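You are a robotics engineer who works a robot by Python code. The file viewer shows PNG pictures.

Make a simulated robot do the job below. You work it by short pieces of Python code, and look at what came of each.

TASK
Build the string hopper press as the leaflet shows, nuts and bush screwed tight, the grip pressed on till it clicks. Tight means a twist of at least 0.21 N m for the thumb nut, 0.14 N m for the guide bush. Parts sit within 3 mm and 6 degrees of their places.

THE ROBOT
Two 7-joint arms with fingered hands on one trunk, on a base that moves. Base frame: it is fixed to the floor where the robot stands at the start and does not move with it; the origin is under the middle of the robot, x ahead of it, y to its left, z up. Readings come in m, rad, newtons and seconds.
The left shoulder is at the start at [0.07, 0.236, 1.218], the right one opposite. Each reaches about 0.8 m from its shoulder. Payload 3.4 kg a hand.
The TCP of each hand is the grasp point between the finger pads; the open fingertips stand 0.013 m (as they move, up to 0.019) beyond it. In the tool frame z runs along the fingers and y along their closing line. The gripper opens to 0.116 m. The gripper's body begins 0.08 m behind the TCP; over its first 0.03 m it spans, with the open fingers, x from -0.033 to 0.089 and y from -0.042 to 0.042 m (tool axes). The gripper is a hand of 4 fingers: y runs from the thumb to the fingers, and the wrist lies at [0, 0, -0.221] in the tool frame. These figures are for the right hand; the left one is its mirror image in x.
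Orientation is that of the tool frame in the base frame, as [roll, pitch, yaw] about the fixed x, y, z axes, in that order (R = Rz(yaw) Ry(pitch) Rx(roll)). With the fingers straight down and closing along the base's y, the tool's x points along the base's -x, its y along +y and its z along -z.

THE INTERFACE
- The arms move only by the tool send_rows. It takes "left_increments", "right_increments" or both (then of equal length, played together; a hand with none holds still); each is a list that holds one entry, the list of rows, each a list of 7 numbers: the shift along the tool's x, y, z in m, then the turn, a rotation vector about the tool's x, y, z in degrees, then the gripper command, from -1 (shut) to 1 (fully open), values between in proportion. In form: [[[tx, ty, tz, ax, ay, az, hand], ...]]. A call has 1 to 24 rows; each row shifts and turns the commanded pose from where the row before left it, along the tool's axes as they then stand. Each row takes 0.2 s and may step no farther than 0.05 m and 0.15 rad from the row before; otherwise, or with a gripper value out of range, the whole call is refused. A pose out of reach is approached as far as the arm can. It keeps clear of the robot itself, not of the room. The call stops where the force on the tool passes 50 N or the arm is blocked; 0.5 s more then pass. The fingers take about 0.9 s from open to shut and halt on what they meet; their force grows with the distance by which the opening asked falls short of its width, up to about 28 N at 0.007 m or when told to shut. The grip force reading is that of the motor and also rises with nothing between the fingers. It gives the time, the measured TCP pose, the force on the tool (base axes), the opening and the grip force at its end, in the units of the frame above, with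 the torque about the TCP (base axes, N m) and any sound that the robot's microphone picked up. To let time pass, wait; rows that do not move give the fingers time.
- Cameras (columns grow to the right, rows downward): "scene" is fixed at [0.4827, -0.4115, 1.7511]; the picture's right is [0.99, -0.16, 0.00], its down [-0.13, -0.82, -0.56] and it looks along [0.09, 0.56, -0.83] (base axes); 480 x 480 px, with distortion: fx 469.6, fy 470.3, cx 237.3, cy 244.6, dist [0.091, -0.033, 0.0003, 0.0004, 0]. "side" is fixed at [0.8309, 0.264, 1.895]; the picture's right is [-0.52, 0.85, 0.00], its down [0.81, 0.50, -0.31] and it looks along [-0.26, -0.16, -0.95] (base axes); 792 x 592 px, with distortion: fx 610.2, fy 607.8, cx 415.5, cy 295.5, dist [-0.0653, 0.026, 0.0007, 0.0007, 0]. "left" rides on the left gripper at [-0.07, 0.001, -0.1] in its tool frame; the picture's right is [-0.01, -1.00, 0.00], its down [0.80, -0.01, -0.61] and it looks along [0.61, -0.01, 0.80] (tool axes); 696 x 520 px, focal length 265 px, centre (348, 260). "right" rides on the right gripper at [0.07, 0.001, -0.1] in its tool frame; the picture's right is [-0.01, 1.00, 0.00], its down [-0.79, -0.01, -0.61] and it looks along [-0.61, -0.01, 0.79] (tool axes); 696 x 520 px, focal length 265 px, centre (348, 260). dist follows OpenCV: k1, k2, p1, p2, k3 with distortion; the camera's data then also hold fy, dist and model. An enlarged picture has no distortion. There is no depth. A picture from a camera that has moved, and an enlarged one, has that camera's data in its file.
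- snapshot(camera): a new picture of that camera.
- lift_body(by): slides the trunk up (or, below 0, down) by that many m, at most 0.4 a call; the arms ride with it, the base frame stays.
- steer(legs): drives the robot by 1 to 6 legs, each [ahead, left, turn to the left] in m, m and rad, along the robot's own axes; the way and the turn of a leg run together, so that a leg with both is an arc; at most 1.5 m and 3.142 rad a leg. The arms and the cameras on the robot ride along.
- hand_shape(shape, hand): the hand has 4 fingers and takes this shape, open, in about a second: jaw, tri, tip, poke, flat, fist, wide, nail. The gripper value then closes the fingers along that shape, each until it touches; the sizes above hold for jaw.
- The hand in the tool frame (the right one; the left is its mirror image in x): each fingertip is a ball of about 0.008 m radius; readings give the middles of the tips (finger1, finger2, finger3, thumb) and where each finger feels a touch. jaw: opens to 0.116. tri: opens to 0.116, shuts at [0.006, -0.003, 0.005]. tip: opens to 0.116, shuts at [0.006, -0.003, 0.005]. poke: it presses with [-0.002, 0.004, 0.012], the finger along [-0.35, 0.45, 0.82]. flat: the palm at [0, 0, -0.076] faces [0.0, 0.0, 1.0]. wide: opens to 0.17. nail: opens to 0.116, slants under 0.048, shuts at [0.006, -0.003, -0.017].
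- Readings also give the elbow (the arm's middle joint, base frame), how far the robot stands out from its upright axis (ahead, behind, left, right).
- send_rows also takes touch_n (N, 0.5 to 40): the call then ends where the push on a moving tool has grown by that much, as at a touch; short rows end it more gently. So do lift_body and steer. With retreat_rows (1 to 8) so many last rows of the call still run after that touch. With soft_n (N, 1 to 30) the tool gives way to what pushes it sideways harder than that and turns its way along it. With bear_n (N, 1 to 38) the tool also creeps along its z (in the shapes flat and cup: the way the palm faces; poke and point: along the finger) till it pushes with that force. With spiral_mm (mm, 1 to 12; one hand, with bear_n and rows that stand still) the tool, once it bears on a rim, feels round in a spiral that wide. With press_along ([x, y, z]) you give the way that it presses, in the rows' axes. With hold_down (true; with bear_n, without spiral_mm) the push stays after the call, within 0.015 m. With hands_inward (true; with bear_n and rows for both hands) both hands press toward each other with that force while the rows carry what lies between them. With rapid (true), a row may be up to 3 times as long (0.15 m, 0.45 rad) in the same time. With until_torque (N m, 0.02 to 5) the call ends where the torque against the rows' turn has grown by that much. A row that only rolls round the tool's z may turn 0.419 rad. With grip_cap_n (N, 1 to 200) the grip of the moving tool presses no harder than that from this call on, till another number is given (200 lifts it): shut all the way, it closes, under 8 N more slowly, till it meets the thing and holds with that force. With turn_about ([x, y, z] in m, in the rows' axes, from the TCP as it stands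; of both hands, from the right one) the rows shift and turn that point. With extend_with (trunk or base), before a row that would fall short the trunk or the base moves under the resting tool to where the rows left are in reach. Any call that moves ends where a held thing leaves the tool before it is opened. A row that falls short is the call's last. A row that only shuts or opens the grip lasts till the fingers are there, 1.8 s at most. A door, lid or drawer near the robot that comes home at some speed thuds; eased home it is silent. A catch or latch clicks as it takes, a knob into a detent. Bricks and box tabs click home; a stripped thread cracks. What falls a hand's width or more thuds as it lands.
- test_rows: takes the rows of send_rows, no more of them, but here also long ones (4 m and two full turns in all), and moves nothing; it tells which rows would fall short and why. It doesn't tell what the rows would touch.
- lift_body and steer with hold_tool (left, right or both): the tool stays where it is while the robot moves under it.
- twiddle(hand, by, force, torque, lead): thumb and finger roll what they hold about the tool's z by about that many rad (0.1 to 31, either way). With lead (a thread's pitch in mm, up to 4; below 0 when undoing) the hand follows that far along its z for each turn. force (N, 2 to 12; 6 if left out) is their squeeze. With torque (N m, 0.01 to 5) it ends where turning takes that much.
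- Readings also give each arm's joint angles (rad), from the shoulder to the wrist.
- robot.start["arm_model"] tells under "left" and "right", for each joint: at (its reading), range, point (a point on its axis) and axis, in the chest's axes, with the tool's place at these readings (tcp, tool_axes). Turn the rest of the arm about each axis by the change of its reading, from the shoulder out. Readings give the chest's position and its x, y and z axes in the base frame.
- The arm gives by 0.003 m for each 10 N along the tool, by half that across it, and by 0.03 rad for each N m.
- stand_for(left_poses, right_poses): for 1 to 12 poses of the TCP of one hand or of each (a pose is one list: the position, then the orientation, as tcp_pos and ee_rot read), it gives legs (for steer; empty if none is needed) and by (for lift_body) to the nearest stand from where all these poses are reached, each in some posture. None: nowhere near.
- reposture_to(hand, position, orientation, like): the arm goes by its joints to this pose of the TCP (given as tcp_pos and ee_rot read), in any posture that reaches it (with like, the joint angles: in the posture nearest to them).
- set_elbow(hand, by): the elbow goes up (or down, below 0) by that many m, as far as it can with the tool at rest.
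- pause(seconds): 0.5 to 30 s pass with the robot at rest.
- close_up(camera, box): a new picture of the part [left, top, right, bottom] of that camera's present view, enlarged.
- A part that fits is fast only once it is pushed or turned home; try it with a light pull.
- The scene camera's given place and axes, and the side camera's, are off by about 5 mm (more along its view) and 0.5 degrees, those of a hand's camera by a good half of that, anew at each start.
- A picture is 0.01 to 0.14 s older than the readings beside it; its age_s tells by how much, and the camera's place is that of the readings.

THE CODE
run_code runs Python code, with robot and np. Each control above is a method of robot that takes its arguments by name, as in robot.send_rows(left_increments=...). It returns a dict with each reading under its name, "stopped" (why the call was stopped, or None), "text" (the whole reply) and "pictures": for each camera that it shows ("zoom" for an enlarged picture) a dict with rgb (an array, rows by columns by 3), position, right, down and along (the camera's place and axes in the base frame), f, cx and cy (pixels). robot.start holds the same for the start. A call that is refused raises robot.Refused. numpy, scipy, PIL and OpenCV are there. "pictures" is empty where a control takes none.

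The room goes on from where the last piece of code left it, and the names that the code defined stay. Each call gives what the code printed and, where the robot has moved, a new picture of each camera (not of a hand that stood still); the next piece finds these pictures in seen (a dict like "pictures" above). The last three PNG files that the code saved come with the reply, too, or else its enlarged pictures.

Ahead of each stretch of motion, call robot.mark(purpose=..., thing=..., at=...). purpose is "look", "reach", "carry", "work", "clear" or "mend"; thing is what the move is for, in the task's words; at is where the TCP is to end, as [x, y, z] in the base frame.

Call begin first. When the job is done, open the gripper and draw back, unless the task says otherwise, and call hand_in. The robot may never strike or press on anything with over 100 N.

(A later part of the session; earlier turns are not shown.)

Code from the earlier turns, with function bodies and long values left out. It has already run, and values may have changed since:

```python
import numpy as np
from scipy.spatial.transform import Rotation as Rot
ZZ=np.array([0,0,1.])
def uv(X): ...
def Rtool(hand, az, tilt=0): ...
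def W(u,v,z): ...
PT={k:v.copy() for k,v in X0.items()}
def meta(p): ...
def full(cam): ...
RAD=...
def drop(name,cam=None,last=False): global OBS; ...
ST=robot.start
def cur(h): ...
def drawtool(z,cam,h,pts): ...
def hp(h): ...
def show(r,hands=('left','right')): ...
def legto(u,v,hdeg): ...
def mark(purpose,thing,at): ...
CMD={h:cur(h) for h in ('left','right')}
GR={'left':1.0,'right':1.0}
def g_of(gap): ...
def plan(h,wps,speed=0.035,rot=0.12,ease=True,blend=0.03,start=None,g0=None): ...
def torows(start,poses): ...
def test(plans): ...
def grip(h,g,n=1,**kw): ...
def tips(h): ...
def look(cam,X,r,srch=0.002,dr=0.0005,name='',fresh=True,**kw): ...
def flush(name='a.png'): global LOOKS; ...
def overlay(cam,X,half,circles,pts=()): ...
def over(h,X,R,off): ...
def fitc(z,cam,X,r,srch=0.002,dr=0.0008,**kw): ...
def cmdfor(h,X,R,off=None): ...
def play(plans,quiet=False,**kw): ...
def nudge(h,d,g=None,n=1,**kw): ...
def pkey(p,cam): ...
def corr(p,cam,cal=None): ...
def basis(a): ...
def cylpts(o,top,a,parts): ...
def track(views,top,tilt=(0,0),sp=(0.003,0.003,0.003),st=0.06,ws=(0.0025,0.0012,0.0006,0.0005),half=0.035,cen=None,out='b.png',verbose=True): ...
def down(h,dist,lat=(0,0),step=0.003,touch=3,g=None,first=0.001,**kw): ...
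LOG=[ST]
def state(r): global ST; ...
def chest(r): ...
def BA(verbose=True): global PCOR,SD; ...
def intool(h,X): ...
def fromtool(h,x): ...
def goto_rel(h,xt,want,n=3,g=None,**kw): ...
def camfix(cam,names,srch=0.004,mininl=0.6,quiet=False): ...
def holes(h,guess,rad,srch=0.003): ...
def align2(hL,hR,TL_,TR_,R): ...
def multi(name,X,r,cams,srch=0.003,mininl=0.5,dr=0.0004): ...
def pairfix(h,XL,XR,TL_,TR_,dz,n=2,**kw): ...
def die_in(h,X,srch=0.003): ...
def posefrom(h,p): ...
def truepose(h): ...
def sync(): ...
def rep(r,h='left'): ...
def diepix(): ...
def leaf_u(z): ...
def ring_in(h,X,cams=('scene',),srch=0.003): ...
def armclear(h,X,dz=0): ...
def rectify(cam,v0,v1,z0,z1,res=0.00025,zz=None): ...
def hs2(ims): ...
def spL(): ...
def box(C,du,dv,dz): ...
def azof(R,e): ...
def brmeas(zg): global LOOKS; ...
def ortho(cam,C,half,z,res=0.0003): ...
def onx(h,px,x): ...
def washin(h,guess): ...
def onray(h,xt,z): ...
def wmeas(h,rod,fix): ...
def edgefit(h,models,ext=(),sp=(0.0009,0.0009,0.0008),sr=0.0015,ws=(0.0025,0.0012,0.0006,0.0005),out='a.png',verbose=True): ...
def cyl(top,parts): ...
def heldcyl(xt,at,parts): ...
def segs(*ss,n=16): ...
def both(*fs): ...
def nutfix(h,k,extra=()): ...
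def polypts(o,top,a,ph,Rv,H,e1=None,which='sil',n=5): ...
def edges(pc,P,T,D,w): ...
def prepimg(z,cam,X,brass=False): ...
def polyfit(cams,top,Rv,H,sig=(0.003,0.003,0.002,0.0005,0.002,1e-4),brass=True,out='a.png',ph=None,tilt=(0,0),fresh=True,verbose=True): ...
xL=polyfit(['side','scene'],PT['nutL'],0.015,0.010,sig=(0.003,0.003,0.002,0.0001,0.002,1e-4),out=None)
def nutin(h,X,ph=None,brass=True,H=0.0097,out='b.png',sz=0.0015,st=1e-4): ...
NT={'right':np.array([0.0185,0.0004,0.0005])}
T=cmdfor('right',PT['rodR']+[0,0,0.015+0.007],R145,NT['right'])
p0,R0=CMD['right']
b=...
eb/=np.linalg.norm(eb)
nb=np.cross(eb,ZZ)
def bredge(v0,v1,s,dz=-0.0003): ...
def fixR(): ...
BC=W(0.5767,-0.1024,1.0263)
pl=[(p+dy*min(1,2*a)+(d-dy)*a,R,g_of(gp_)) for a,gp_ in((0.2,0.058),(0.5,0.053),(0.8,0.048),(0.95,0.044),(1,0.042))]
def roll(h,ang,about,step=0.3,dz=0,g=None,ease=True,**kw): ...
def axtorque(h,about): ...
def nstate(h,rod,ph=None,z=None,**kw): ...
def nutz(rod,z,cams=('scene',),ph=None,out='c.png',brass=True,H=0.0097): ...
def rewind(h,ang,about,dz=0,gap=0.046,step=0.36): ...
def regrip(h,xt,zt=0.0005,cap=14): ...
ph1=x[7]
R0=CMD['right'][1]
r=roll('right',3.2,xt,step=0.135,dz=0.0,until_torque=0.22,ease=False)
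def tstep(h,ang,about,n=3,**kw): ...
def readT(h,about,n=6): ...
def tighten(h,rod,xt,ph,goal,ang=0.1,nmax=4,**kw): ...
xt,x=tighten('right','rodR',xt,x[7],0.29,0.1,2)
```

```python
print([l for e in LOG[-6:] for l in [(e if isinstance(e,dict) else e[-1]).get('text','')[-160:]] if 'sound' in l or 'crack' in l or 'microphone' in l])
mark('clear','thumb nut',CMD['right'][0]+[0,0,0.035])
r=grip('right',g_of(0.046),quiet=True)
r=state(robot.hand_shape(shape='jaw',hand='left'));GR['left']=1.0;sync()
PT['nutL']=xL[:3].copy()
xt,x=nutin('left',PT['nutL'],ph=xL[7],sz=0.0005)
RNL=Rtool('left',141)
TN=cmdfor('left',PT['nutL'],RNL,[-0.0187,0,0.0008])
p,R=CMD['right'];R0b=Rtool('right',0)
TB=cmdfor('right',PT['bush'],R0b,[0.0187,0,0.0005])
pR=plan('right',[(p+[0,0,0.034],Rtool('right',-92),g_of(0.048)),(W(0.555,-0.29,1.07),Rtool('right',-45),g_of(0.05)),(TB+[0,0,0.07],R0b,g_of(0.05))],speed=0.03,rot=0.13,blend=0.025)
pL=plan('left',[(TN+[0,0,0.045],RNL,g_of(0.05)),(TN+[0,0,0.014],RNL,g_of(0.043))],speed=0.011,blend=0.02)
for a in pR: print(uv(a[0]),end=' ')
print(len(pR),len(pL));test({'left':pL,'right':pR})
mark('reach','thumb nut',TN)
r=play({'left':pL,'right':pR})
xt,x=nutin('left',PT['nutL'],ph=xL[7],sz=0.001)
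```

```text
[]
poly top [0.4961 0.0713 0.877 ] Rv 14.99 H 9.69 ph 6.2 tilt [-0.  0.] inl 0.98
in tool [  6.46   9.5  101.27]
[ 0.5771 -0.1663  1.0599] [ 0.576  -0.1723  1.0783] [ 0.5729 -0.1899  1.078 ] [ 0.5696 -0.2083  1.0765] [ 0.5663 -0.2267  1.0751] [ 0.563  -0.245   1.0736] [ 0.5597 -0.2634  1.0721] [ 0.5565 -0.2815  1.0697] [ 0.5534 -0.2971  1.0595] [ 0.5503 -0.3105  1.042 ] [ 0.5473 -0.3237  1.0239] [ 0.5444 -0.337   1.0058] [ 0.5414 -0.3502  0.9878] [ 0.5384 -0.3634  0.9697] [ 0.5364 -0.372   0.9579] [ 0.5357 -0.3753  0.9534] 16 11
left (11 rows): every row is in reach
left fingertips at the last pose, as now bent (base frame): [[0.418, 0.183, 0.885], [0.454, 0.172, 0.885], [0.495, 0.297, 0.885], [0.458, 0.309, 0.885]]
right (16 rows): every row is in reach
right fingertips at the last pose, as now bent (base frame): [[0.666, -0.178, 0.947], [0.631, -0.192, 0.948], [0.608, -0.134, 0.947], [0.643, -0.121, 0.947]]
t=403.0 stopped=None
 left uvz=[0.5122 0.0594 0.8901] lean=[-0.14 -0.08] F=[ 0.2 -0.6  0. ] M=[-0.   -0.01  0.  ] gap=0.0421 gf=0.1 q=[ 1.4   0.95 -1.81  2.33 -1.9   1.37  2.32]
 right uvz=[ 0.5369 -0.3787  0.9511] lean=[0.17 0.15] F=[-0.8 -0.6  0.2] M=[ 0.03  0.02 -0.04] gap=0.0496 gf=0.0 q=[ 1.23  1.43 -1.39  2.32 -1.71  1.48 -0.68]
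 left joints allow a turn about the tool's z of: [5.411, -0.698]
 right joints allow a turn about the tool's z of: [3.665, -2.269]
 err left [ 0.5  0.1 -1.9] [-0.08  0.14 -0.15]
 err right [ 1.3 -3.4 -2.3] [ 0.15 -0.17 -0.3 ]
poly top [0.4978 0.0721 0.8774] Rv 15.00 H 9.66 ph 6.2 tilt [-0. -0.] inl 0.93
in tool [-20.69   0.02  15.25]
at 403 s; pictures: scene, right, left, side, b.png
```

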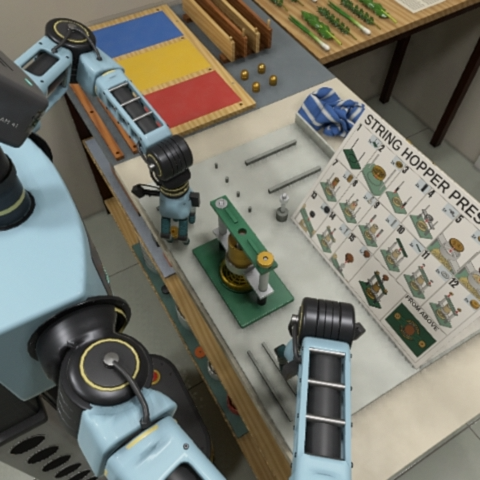

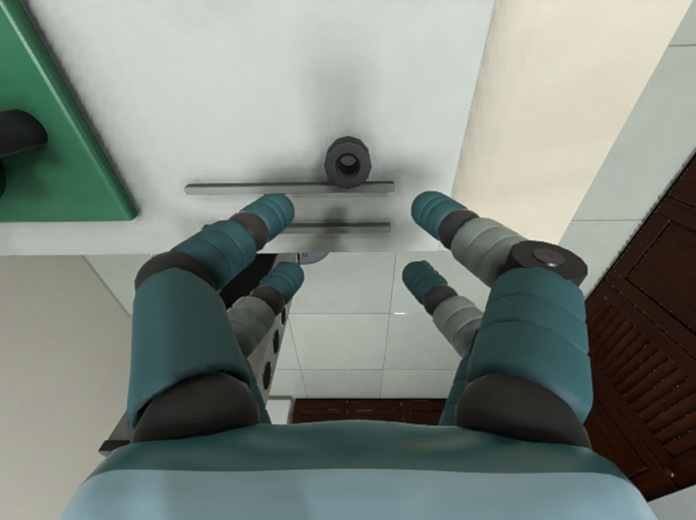

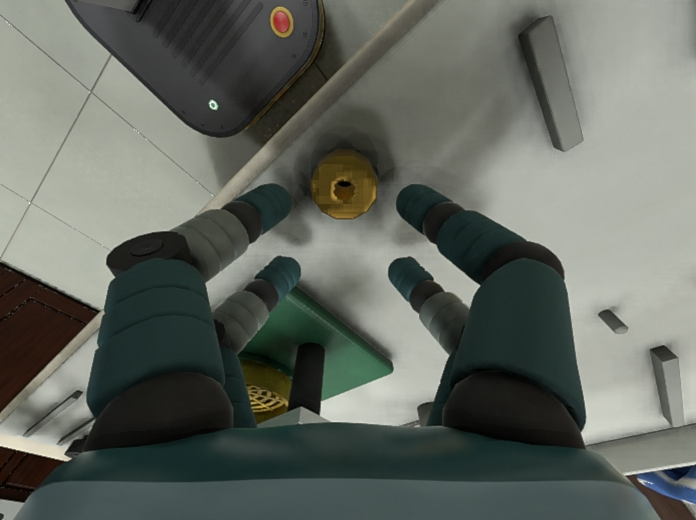

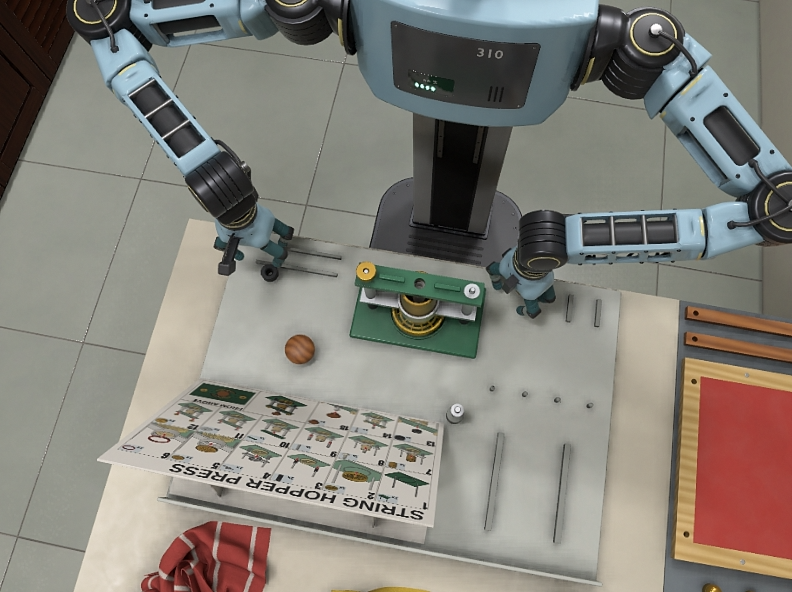

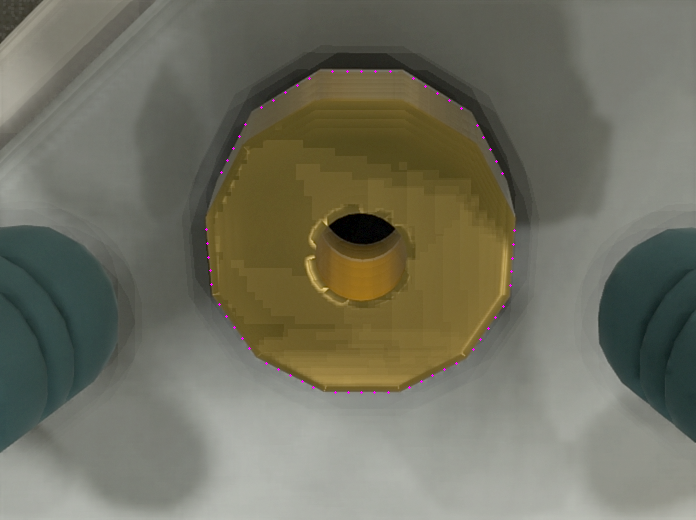

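```python
r=goto_rel('left',xt,[-0.0192,0,0.0013],n=3,g=g_of(0.038),quiet=True,grip_cap_n=14)
xt,x=nutin('left',PT['nutL'],ph=xL[7],sz=0.001)
if abs(xt[0]+0.019)<0.0013 and -0.001<xt[2]<0.0025:
    r=grip('left',-1,n=3,grip_cap_n=14)
    xt,x=nutin('left',PT['nutL'],ph=x[7],sz=0.001,st=0.03)
print(ST['left_fingertips'])
```

```text
poly top [0.4963 0.0714 0.8771] Rv 15.00 H 9.56 ph 6.2 tilt [ 0. -0.] inl 0.93
in tool [-20.13   0.43   1.35]
t=405.7 stopped=None
 left uvz=[0.5121 0.0598 0.8779] lean=[-0.14 -0.08] F=[-0.6  0.   0.3] M=[-0.05  0.01  0.  ] gap=0.0202 gf=0.1 q=[ 1.37  0.94 -1.83  2.31 -1.94  1.35  2.32]
 left_mean force: [0.2, 0.28, 0.24]
 right_mean force: [-0.06, 0.18, 0.03]
 left joints allow a turn about the tool's z of: [5.411, -0.698]
 err left [-0.1  0.8 -0.5] [-0.03 -0.08 -0.05]
poly top [0.4964 0.0713 0.8774] Rv 15.00 H 9.65 ph 6.0 tilt [ 1.9 -1. ] inl 1.00
in tool [-19.87   0.36   1.23]
[[-0.0191, 0.0226, 0.0047], [0.0196, 0.0091, 0.0054], [0.0189, -0.011, 0.0052], [-0.0189, -0.0211, 0.0049]]
at 406 s; pictures: scene, left, side, b.png
```

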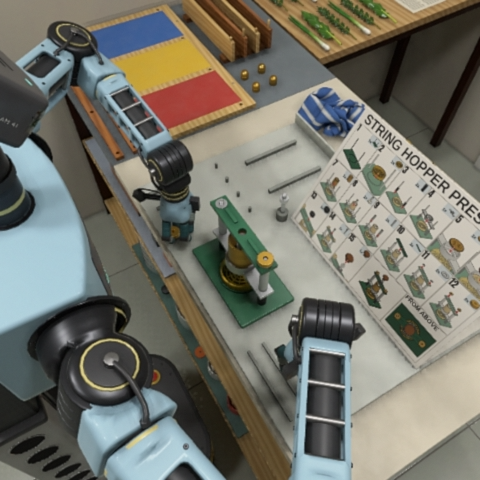

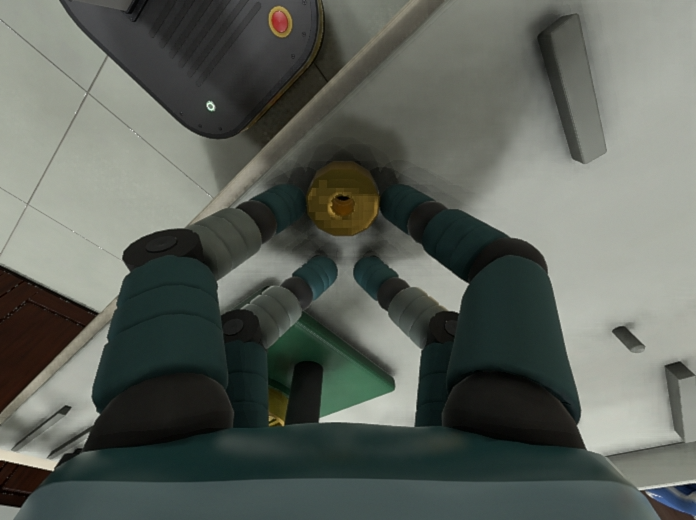

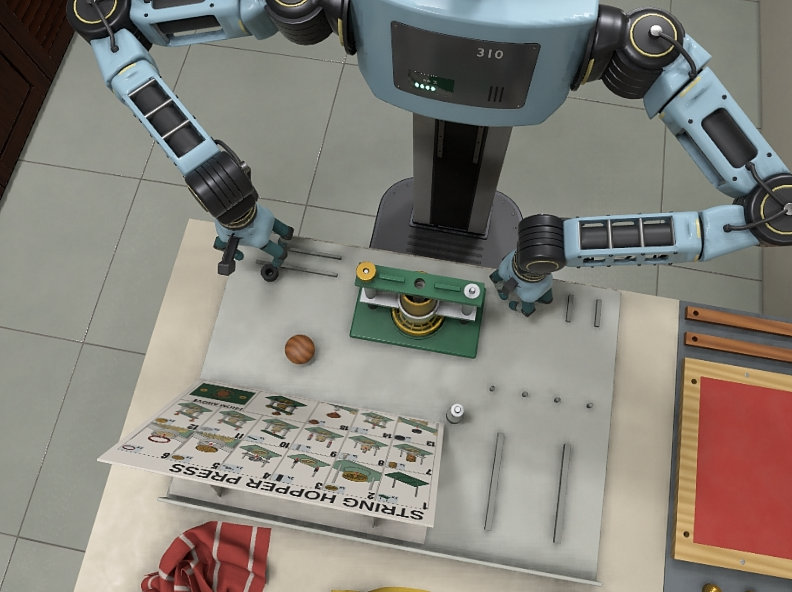

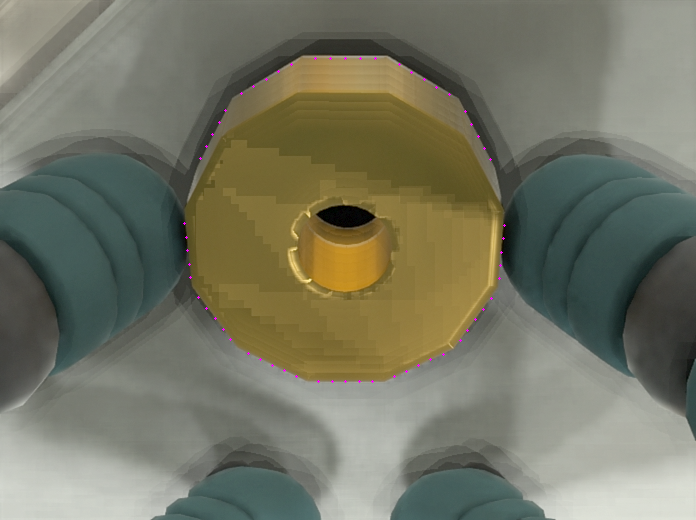

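```python
r=grip('left',-1,n=4,grip_cap_n=14)
xt,x=nutin('left',PT['nutL'],ph=x[7],sz=0.001,st=0.03)
assert ST['left_grasp_force']>10 and abs(xt[0]+0.019)<0.002
NT['left']=xt
R168=Rtool('left',166)
T=cmdfor('left',PT['rodL']+[0,0,0.015+0.006],R168,NT['left'])
mark('carry','thumb nut',T-[0,0,0.012])
p0,R0=CMD['left']
a=[(p0+[0,0,z],R0,-1) for z in (0.003,0.010,0.022)]
b=plan('left',[(p0+W(0.004,0.002,0.13),Rtool('left',150),-1),(W(0.545,0.03,1.08),Rtool('left',160),-1),(T+[0,0,0.018],R168,-1),(T,R168,-1)],speed=0.026,start=a[-1][:2],blend=0.035)
pl=a+b
for q in pl: print(uv(q[0]),end=' ')
test({'left':pl})
r=play({'left':pl})
full('left')
xt,x=nutin('left',fromtool('left',NT['left']),st=0.05)
print(uv(x[:3]-PT['rodL'])*1000)
```

```text
t=407.0 stopped=None
 left uvz=[0.512  0.0599 0.8778] lean=[-0.14 -0.08] F=[ 0.2 -0.2 -0.3] M=[-0.02  0.02  0.01] gap=0.0158 gf=6.1 q=[ 1.37  0.94 -1.83  2.31 -1.94  1.35  2.32]
 left_mean force: [-0.1, 0.16, 0.12]
 left_touch: [[-0.0201, 0.016, 0.0057], -, -, [-0.0199, -0.0139, 0.0037]]
 right_mean force: [-0.02, 0.0, -0.18]
 left joints allow a turn about the tool's z of: [5.411, -0.698]
 err left [-0.1  0.8 -0.8] [-0.04 -0.08 -0.04]
poly top [0.4952 0.0712 0.8771] Rv 15.00 H 9.76 ph 8.6 tilt [-1.2 -3.3] inl 0.73
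in tool [-20.67   1.23   1.43]
Traceback (most recent call last):
  File "code177", line 3, in <module>
    assert ST['left_grasp_force']>10 and abs(xt[0]+0.019)<0.002
           ^^^^^^^^^^^^^^^^^^^^^^^^^^^^^^^^^^^^^^^^^^^^^^^^^^^^
AssertionError
at 407 s; pictures: scene, left, side, b.png
```

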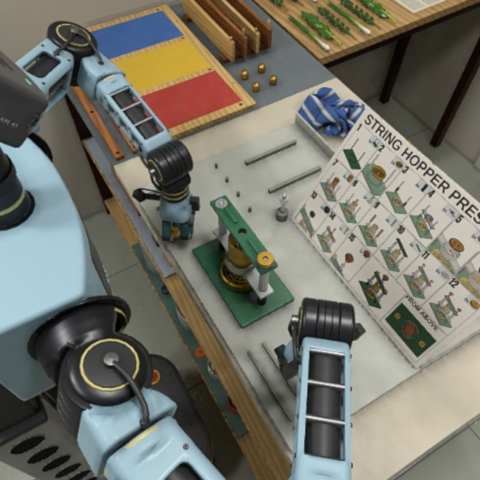

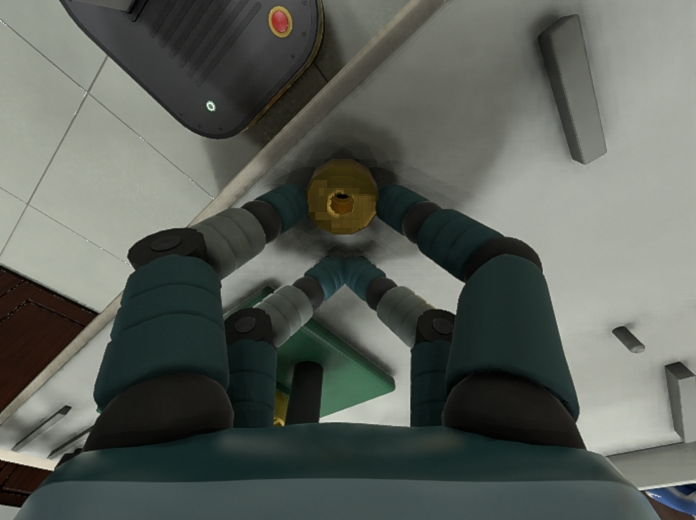

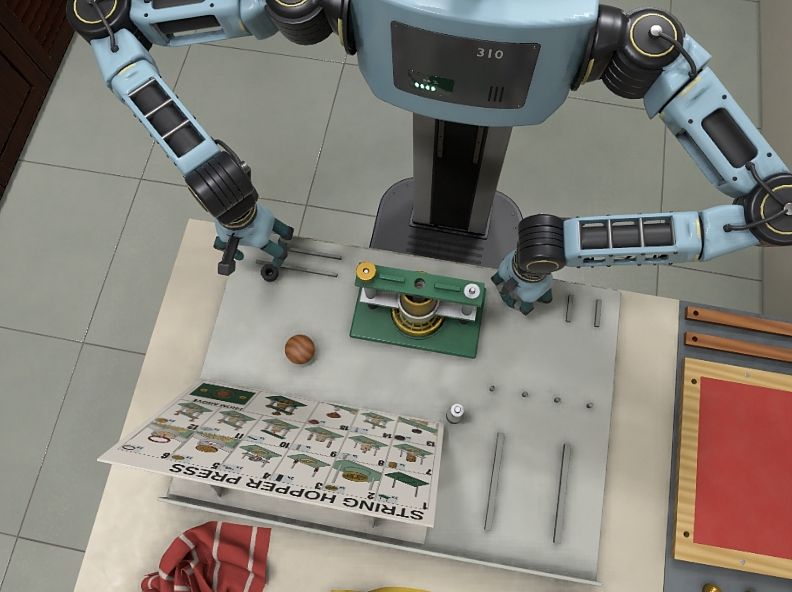

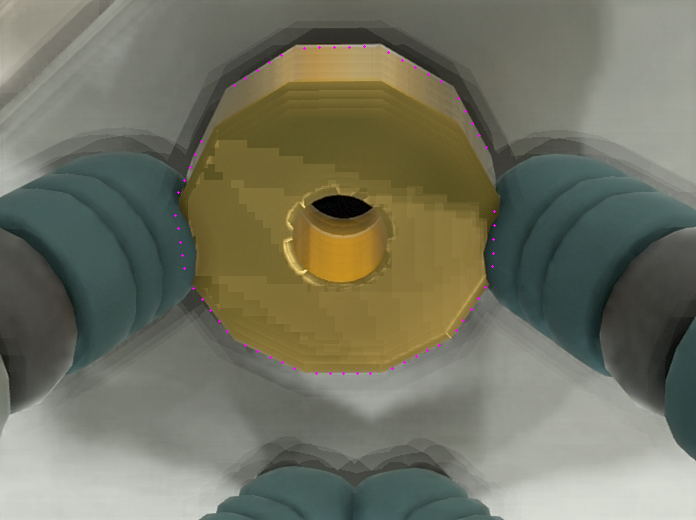

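```python
NT['left']=np.array([-0.0205,0.001,0.0012])
R168=Rtool('left',166)
T=cmdfor('left',PT['rodL']+[0,0,0.015+0.006],R168,NT['left'])
mark('carry','thumb nut',T-[0,0,0.012])
p0,R0=CMD['left']
a=[(p0+[0,0,z],R0,-1) for z in (0,0.0005,0.003,0.010,0.022)]
b=plan('left',[(p0+W(0.004,0.002,0.13),Rtool('left',150),-1),(W(0.545,0.03,1.08),Rtool('left',160),-1),(T+[0,0,0.018],R168,-1),(T,R168,-1)],speed=0.026,start=a[-1][:2],blend=0.035)
pl=a+b
for q in pl: print(uv(q[0]),end=' ')
test({'left':pl})
r=play({'left':pl},grip_cap_n=15)
full('left')
xt,x=nutin('left',fromtool('left',NT['left']),st=0.05)
print(uv(x[:3]-PT['rodL'])*1000)
```

```text
[0.512  0.0591 0.8784] [0.512  0.0591 0.8789] [0.512  0.0591 0.8814] [0.512  0.0591 0.8884] [0.512  0.0591 0.9004] [0.5125 0.0593 0.913 ] [0.5134 0.0598 0.9381] [0.5143 0.0603 0.9631] [0.5157 0.0601 0.988 ] [0.5197 0.0567 1.0117] [0.5265 0.0498 1.0342] [0.5353 0.0404 1.0555] [0.5462 0.0284 1.071 ] [0.5601 0.0131 1.0787] [ 0.5764 -0.0052  1.0795] [ 0.5927 -0.0235  1.0787] [ 0.5962 -0.0273  1.0675] [ 0.5962 -0.0273  1.0612] left (18 rows): every row is in reach
left fingertips at the last pose, as now bent (base frame): [[0.548, 0.167, 1.054], [0.583, 0.188, 1.055], [0.582, 0.199, 1.056], [0.543, 0.208, 1.055]]
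t=411.2 stopped=None
 left uvz=[ 0.5945 -0.028   1.0619] lean=[0.37 0.3 ] F=[ 0.2 -0.2 -0.5] M=[-0.    0.04  0.02] gap=0.0153 gf=6.8 q=[ 1.75  0.57 -1.55  1.93 -1.39  1.63  2.7 ]
 left_touch: [[-0.0214, 0.0145, 0.0038], -, -, [-0.021, -0.0154, 0.0039]]
 left joints allow a turn about the tool's z of: [5.585, -0.349]
 err left [-1.6 -0.7  0.7] [ 0.3  -0.37  0.01]
poly top [ 0.5735 -0.0218  1.0607] Rv 15.00 H 9.71 ph 1.7 tilt [-0.4 -1.1] inl 0.78
in tool [-22.08   0.54   1.59]
[-2.563   1.498  21.6434]
at 411 s; pictures: scene, left, side, b.png
```

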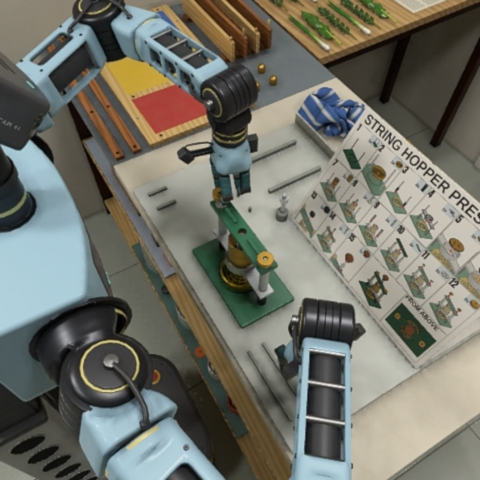

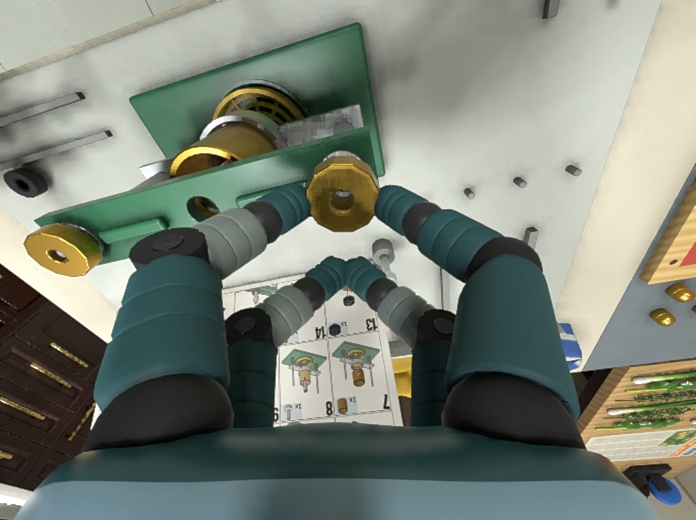

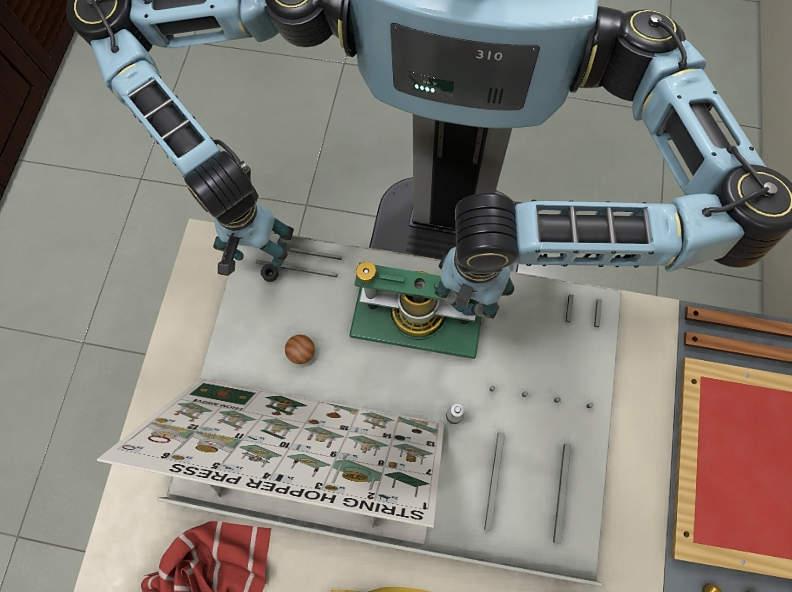

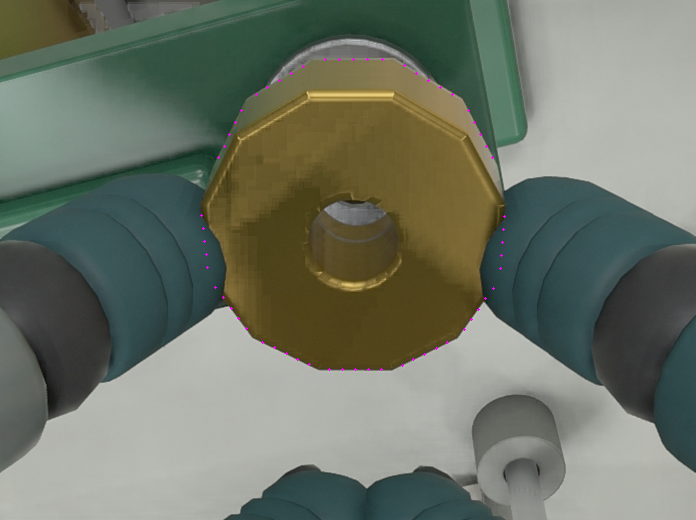

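```python
PT['nutR2']=np.r_[PT['rodR'][:2]+W(0.0002,0,0)[:2],1.043]
zR=polyfit(['scene','side'],PT['nutR2'],0.015,0.0102,sig=(0.002,0.002,0.002,0.00003,0.0005,1e-4),out=None)
PT['nutR2']=zR[:3].copy()
def poly(x,H=0.0097): return lambda o:polypts(o,x[:3],ZZ,x[7],0.015,H)
def fixL():
    edgefit('left',[(BC,0.015,cyl(BC,[('c',0.0088,0,(-80,80))])),(PT['nutR2'],0.024,poly(zR)),
        (BC+eb*0.05,0.05,segs(bredge(0.0,0.094,-1,-0.0097),bredge(0.0,0.094,-1,-0.0003),(BC+eb*0.096-nb*0.016-[0,0,0.0003],BC+eb*0.096+nb*0.002-[0,0,0.0003]),n=24))])
fixL()
xt,x=nutin('left',fromtool('left',xt),st=0.05,ph=x[7])
print(uv(x[:3]-PT['rodL'])*1000)
```

```text
poly top [ 0.5768 -0.1831  1.0428] Rv 15.00 H 10.38 ph 10.9 tilt [-0.  0.] inl 0.94
edgefit left shift [ 0.07 -0.55  0.46] rot [-0.   0.1 -0.7] inl 0.75
poly top [ 0.5736 -0.0224  1.0611] Rv 15.00 H 9.71 ph 1.8 tilt [-0.4 -1.1] inl 0.77
in tool [-22.04   0.53   1.64]
[-2.451   0.9315 22.0521]
at 411 s; pictures: a.png, b.png
```

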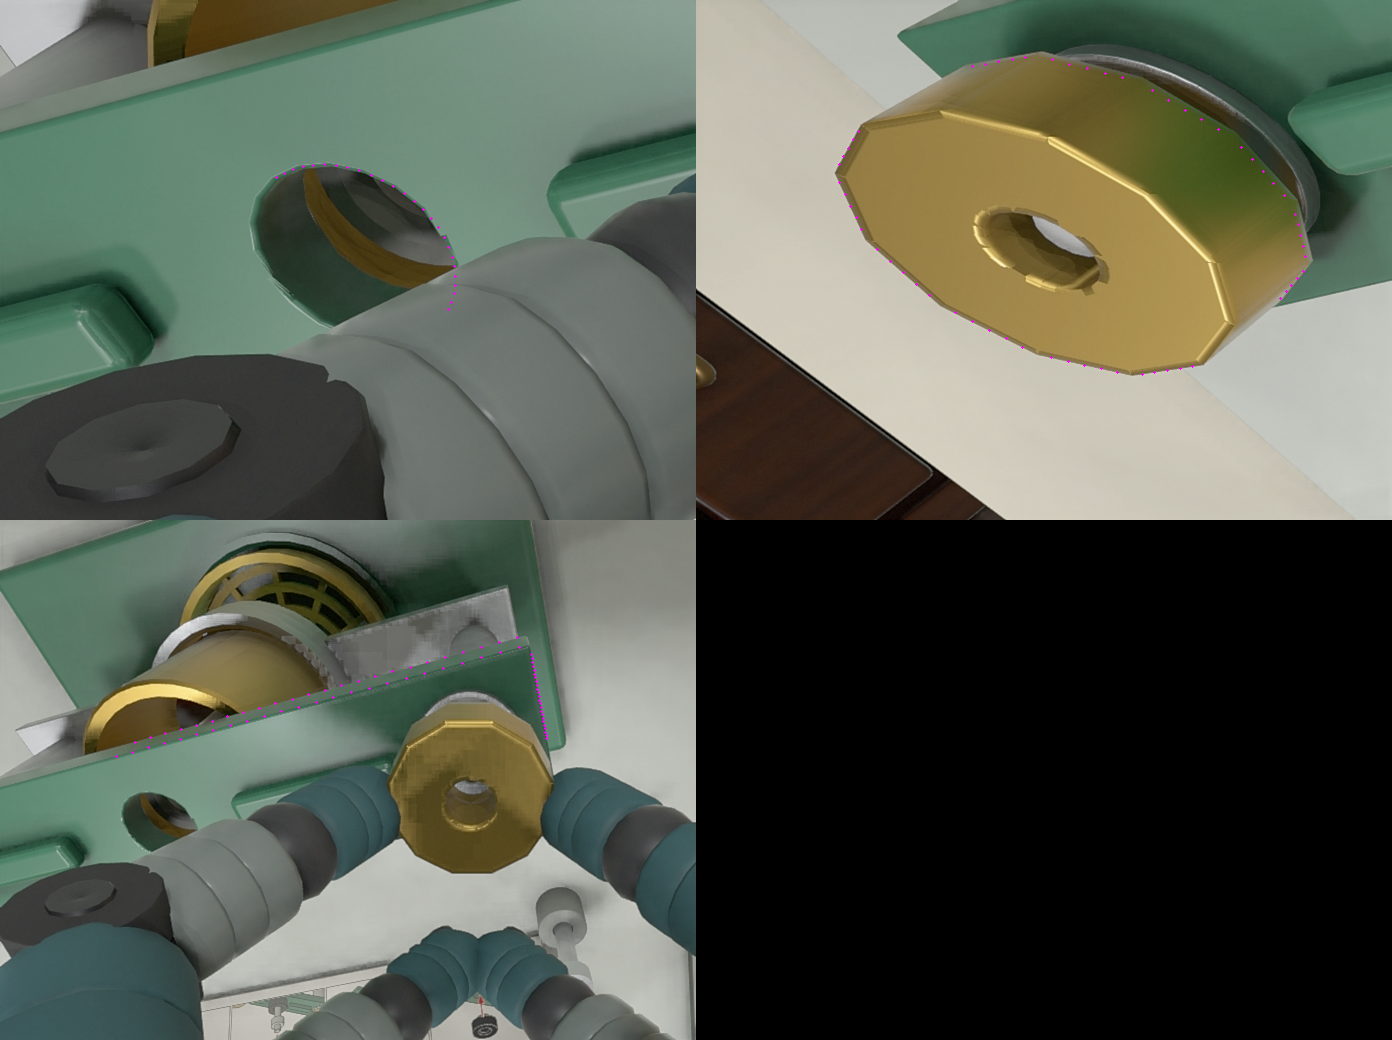

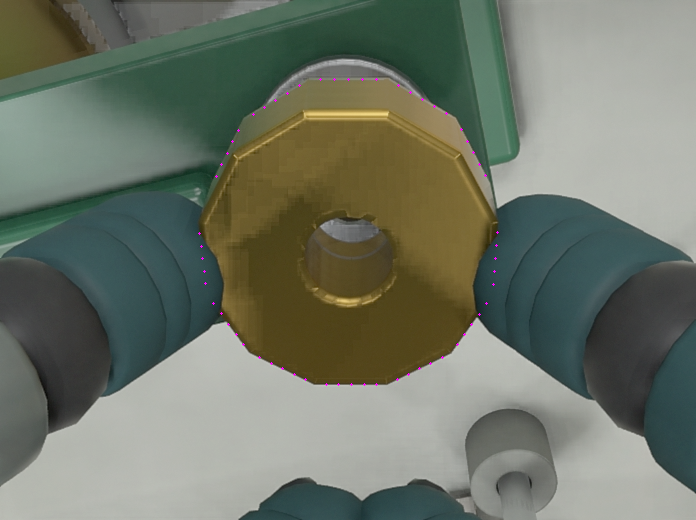

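```python
r=nudge('left',W(0.0025,-0.0009,-0.0045),n=2,quiet=True)
fixL()
xt,x=nutin('left',fromtool('left',xt),st=0.05,ph=x[7])
d=uv(x[:3]-PT['rodL']);print(d*1000)
if np.hypot(*d[:2])<0.0016:
    z0=CMD['left'][0][2]
    r=down('left',d[2]-0.006,lat=-d[:2]*0.7,step=0.0025,touch=3,first=0.0005)
    print(z0-CMD['left'][0][2])
    fixL()
    xt,x=nutin('left',fromtool('left',xt),st=0.05,ph=x[7])
    print(uv(x[:3]-PT['rodL'])*1000)
```

```text
edgefit left shift [-0.04 -0.32  1.22] rot [ 0.  -0.  -1.2] inl 0.77
poly top [ 0.5762 -0.0231  1.0556] Rv 15.00 H 9.70 ph 1.6 tilt [-0.3 -0.5] inl 0.80
in tool [-21.99   0.32   2.16]
[ 0.1956  0.2727 16.5481]
t=414.0 stopped=stopped in row 6 (left hand): the force on the tool changed by as much as was asked; the commanded pose now lies on the row's line, as far along as the tool got
 left uvz=[ 0.5987 -0.0285  1.0475] lean=[0.37 0.3 ] F=[ 2.6 -0.4  0.1] M=[ 0.01 -0.   -0.02] gap=0.0146 gf=8.0 q=[ 1.73  0.56 -1.57  1.93 -1.42  1.61  2.7 ]
 left_touch: [[-0.0207, 0.0142, 0.0037], -, -, [-0.0206, -0.0138, 0.0044]]
 left joints allow a turn about the tool's z of: [5.585, -0.349]
 stopped in row 6 (left hand): the force on the tool changed by as much as was asked; the commanded pose now lies on the row's line, as far along as the tool got
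 err left [ 1.2 -0.6  1.5] [-0.05 -0.06  0.05]
0.006491797887663964
edgefit left shift [ 1.51 -0.25 -0.86] rot [0.1 0.1 0.2] inl 0.68
poly top [ 0.5758 -0.0231  1.0477] Rv 15.00 H 9.71 ph 1.0 tilt [-0.1 -0.6] inl 0.77
in tool [-23.95   0.23   1.47]
[-0.1947  0.2714  8.6804]
at 414 s; pictures: scene, left, side, a.png, b.png
```

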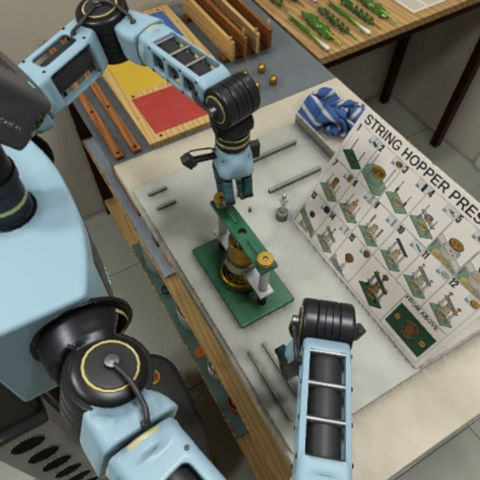

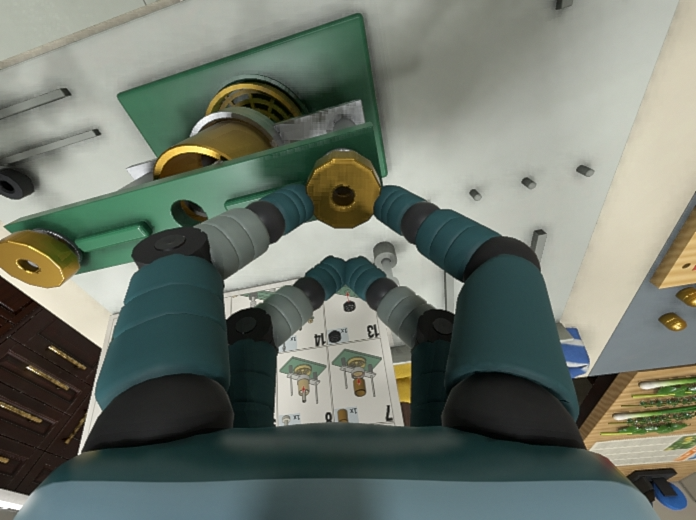

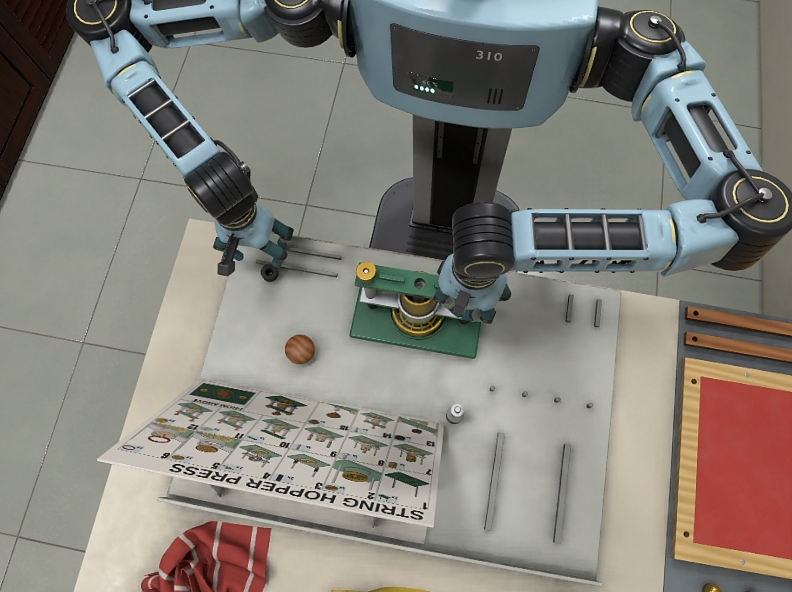

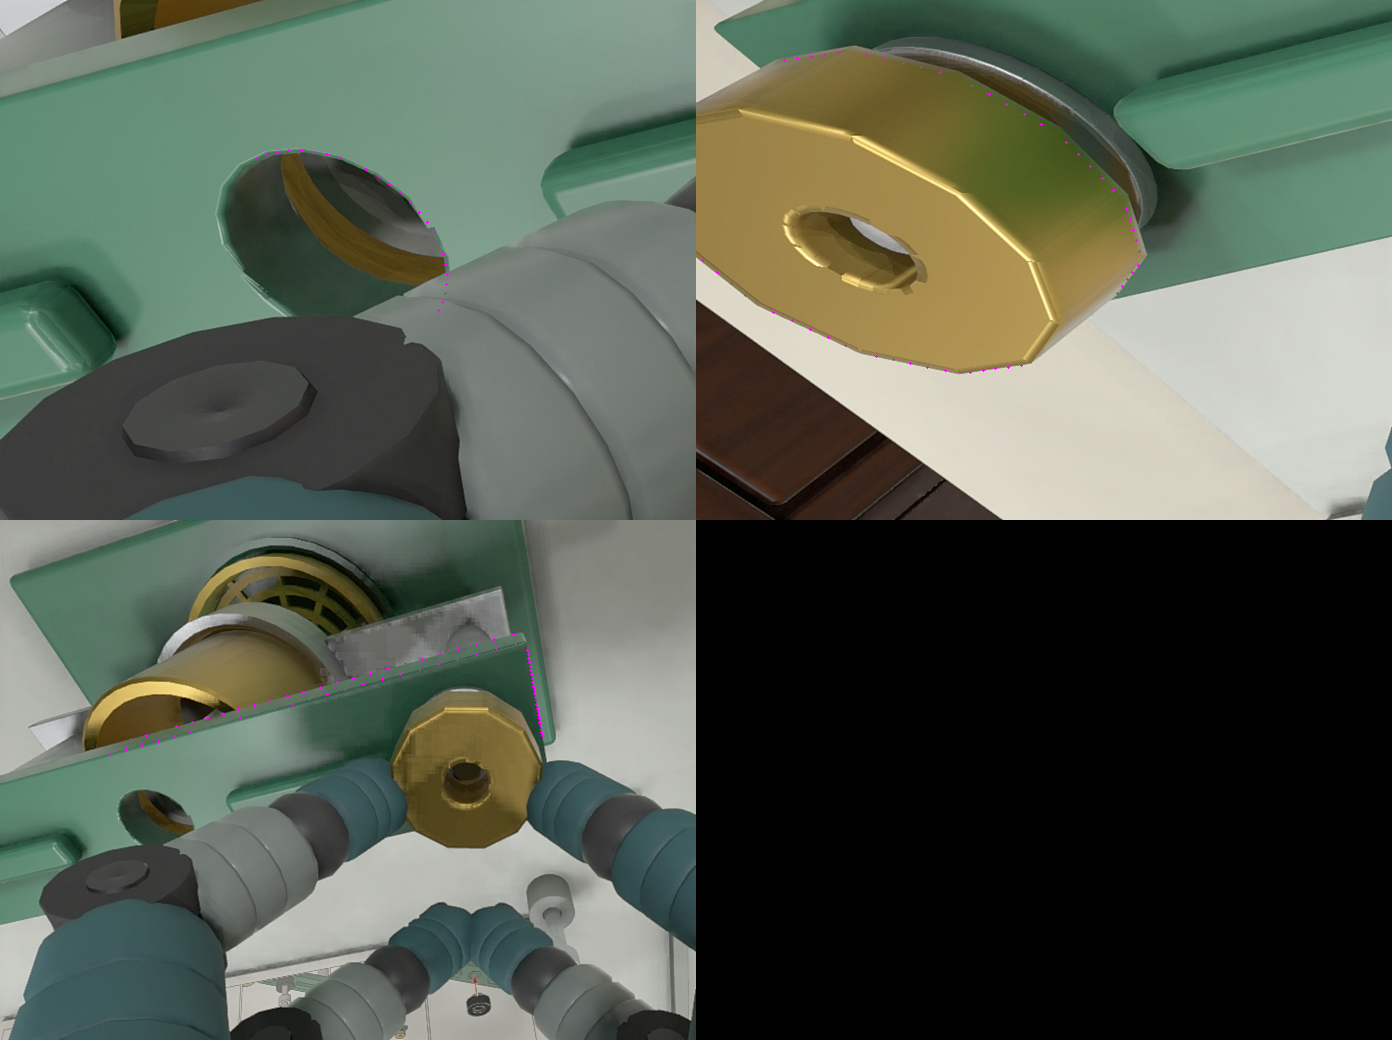

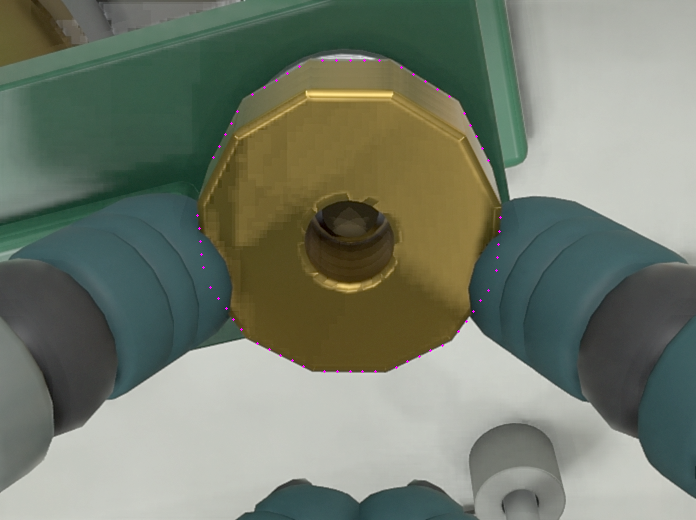

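```python
r=state(robot.hand_shape(shape='tip',hand='left'));GR['left']=1.0;sync()
xt,x=nstate('left','rodL',x[7])
p,R=CMD['left'];d=R@(xt-[-0.0187,0,0.0005])*0.9
mark('reach','thumb nut',p+d)
r=play({'left':[(p+d*a,R,g_of(gp_)) for a,gp_ in((0.4,0.09),(0.8,0.066),(1,0.052),(1,0.046))]},grip_cap_n=14)
xt,x=nstate('left','rodL',x[7])
```

```text
poly top [ 0.575  -0.0223  1.0471] Rv 15.00 H 9.67 ph 0.8 tilt [ 0. -0.] inl 0.97
in tool [-22.95   0.24   1.48]
  axis torque -0.011 F [-0.4503  0.4972  0.    ]
t=416.9 stopped=None
 left uvz=[ 0.5937 -0.0288  1.0466] lean=[0.37 0.3 ] F=[-0.2  0.5  0. ] M=[ 0.04  0.06 -0.01] gap=0.0426 gf=0.1 q=[ 1.73  0.57 -1.57  1.94 -1.42  1.6   2.71]
 left joints allow a turn about the tool's z of: [5.585, -0.349]
 err left [ 0.1 -1.9 -1.1] [ 0.05 -0.24  0.06]
poly top [ 0.5744 -0.0235  1.0481] Rv 15.00 H 9.68 ph 1.0 tilt [ 0. -0.] inl 1.00
in tool [-20.01  -0.92  -0.01]
  axis torque -0.001 F [-0.2277  0.5179  0.    ]
at 417 s; pictures: scene, left, side, b.png
```

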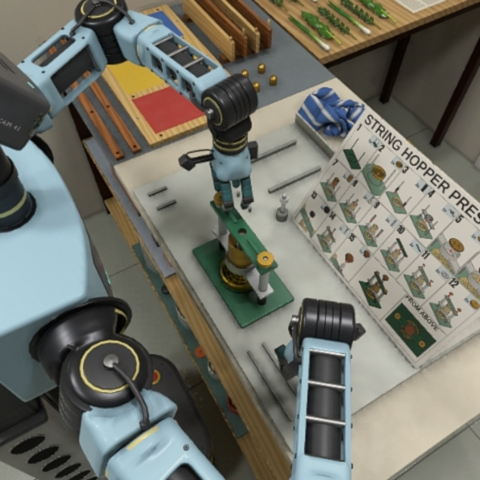

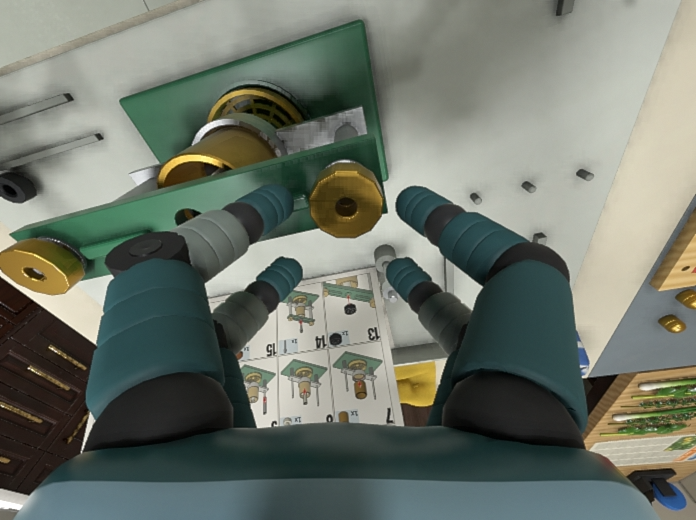

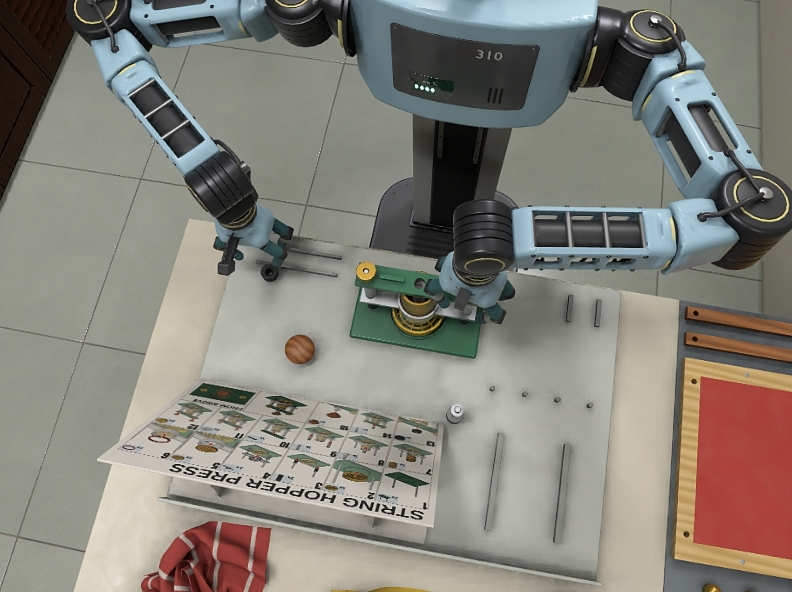

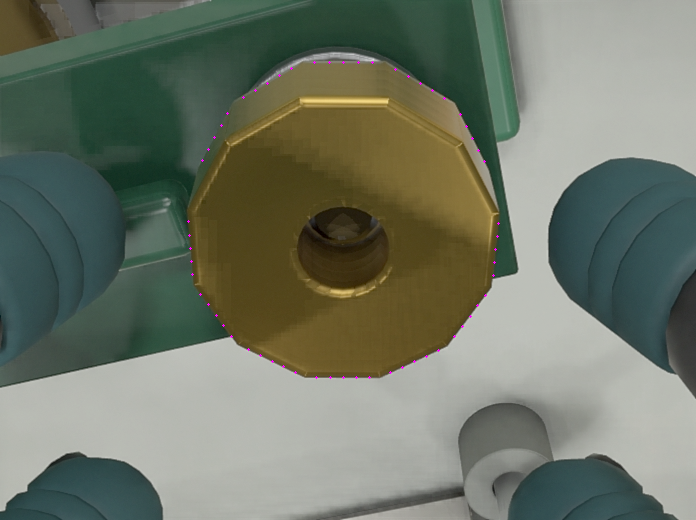

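```python
r=regrip('left',xt,0.0007)
xt,x=nstate('left','rodL',x[7])
mark('work','thumb nut',CMD['left'][0]-[0,0,0.005])
ph1=x[7]
r=roll('left',5.35,xt,step=0.24,dz=0.0018,rapid=True,until_torque=0.25);show(r,['left'])
xt,x=nstate('left','rodL')
print('expected ph',(np.degrees(ph1-5.35))%30)
nutz('rodL',1.0468)
```

```text
gf 14.4 [[-0.0181, 0.0159, 0.004], None, None, [-0.0177, -0.0149, 0.0046]]
poly top [ 0.5757 -0.0233  1.0461] Rv 15.00 H 9.67 ph 0.9 tilt [ 0. -0.] inl 1.00
in tool [-18.67   0.47  -0.36]
  axis torque -0.031 F [-0.4453 -0.0413  0.    ]
t=424.7 stopped=None
 left uvz=[ 0.5892 -0.0115  1.0444] lean=[0.15 0.  ] F=[ 2.8 -0.5  1.6] M=[-0.04  0.03  0.06] gap=0.013 gf=13.8 q=[ 1.57  0.63 -1.4   2.   -1.51  1.72 -2.65]
 left_touch: [[-0.018, 0.0153, 0.0044], -, -, [-0.0202, -0.0132, 0.0035]]
 left joints allow a turn about the tool's z of: [0.349, -5.585]
poly top [ 0.5752 -0.0237  1.046 ] Rv 15.00 H 9.68 ph 8.2 tilt [ 0. -0.] inl 0.82
in tool [-19.21   1.01  -0.79]
  axis torque 0.016 F [ 2.7907 -0.5498  1.6   ]
expected ph 24.40621984759906
poly top [ 0.5759 -0.0233  1.0466] Rv 15.01 H 9.79 ph 7.3 tilt [-0.  0.] inl 0.75
at 425 s; pictures: scene, left, side, b.png, c.png
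```

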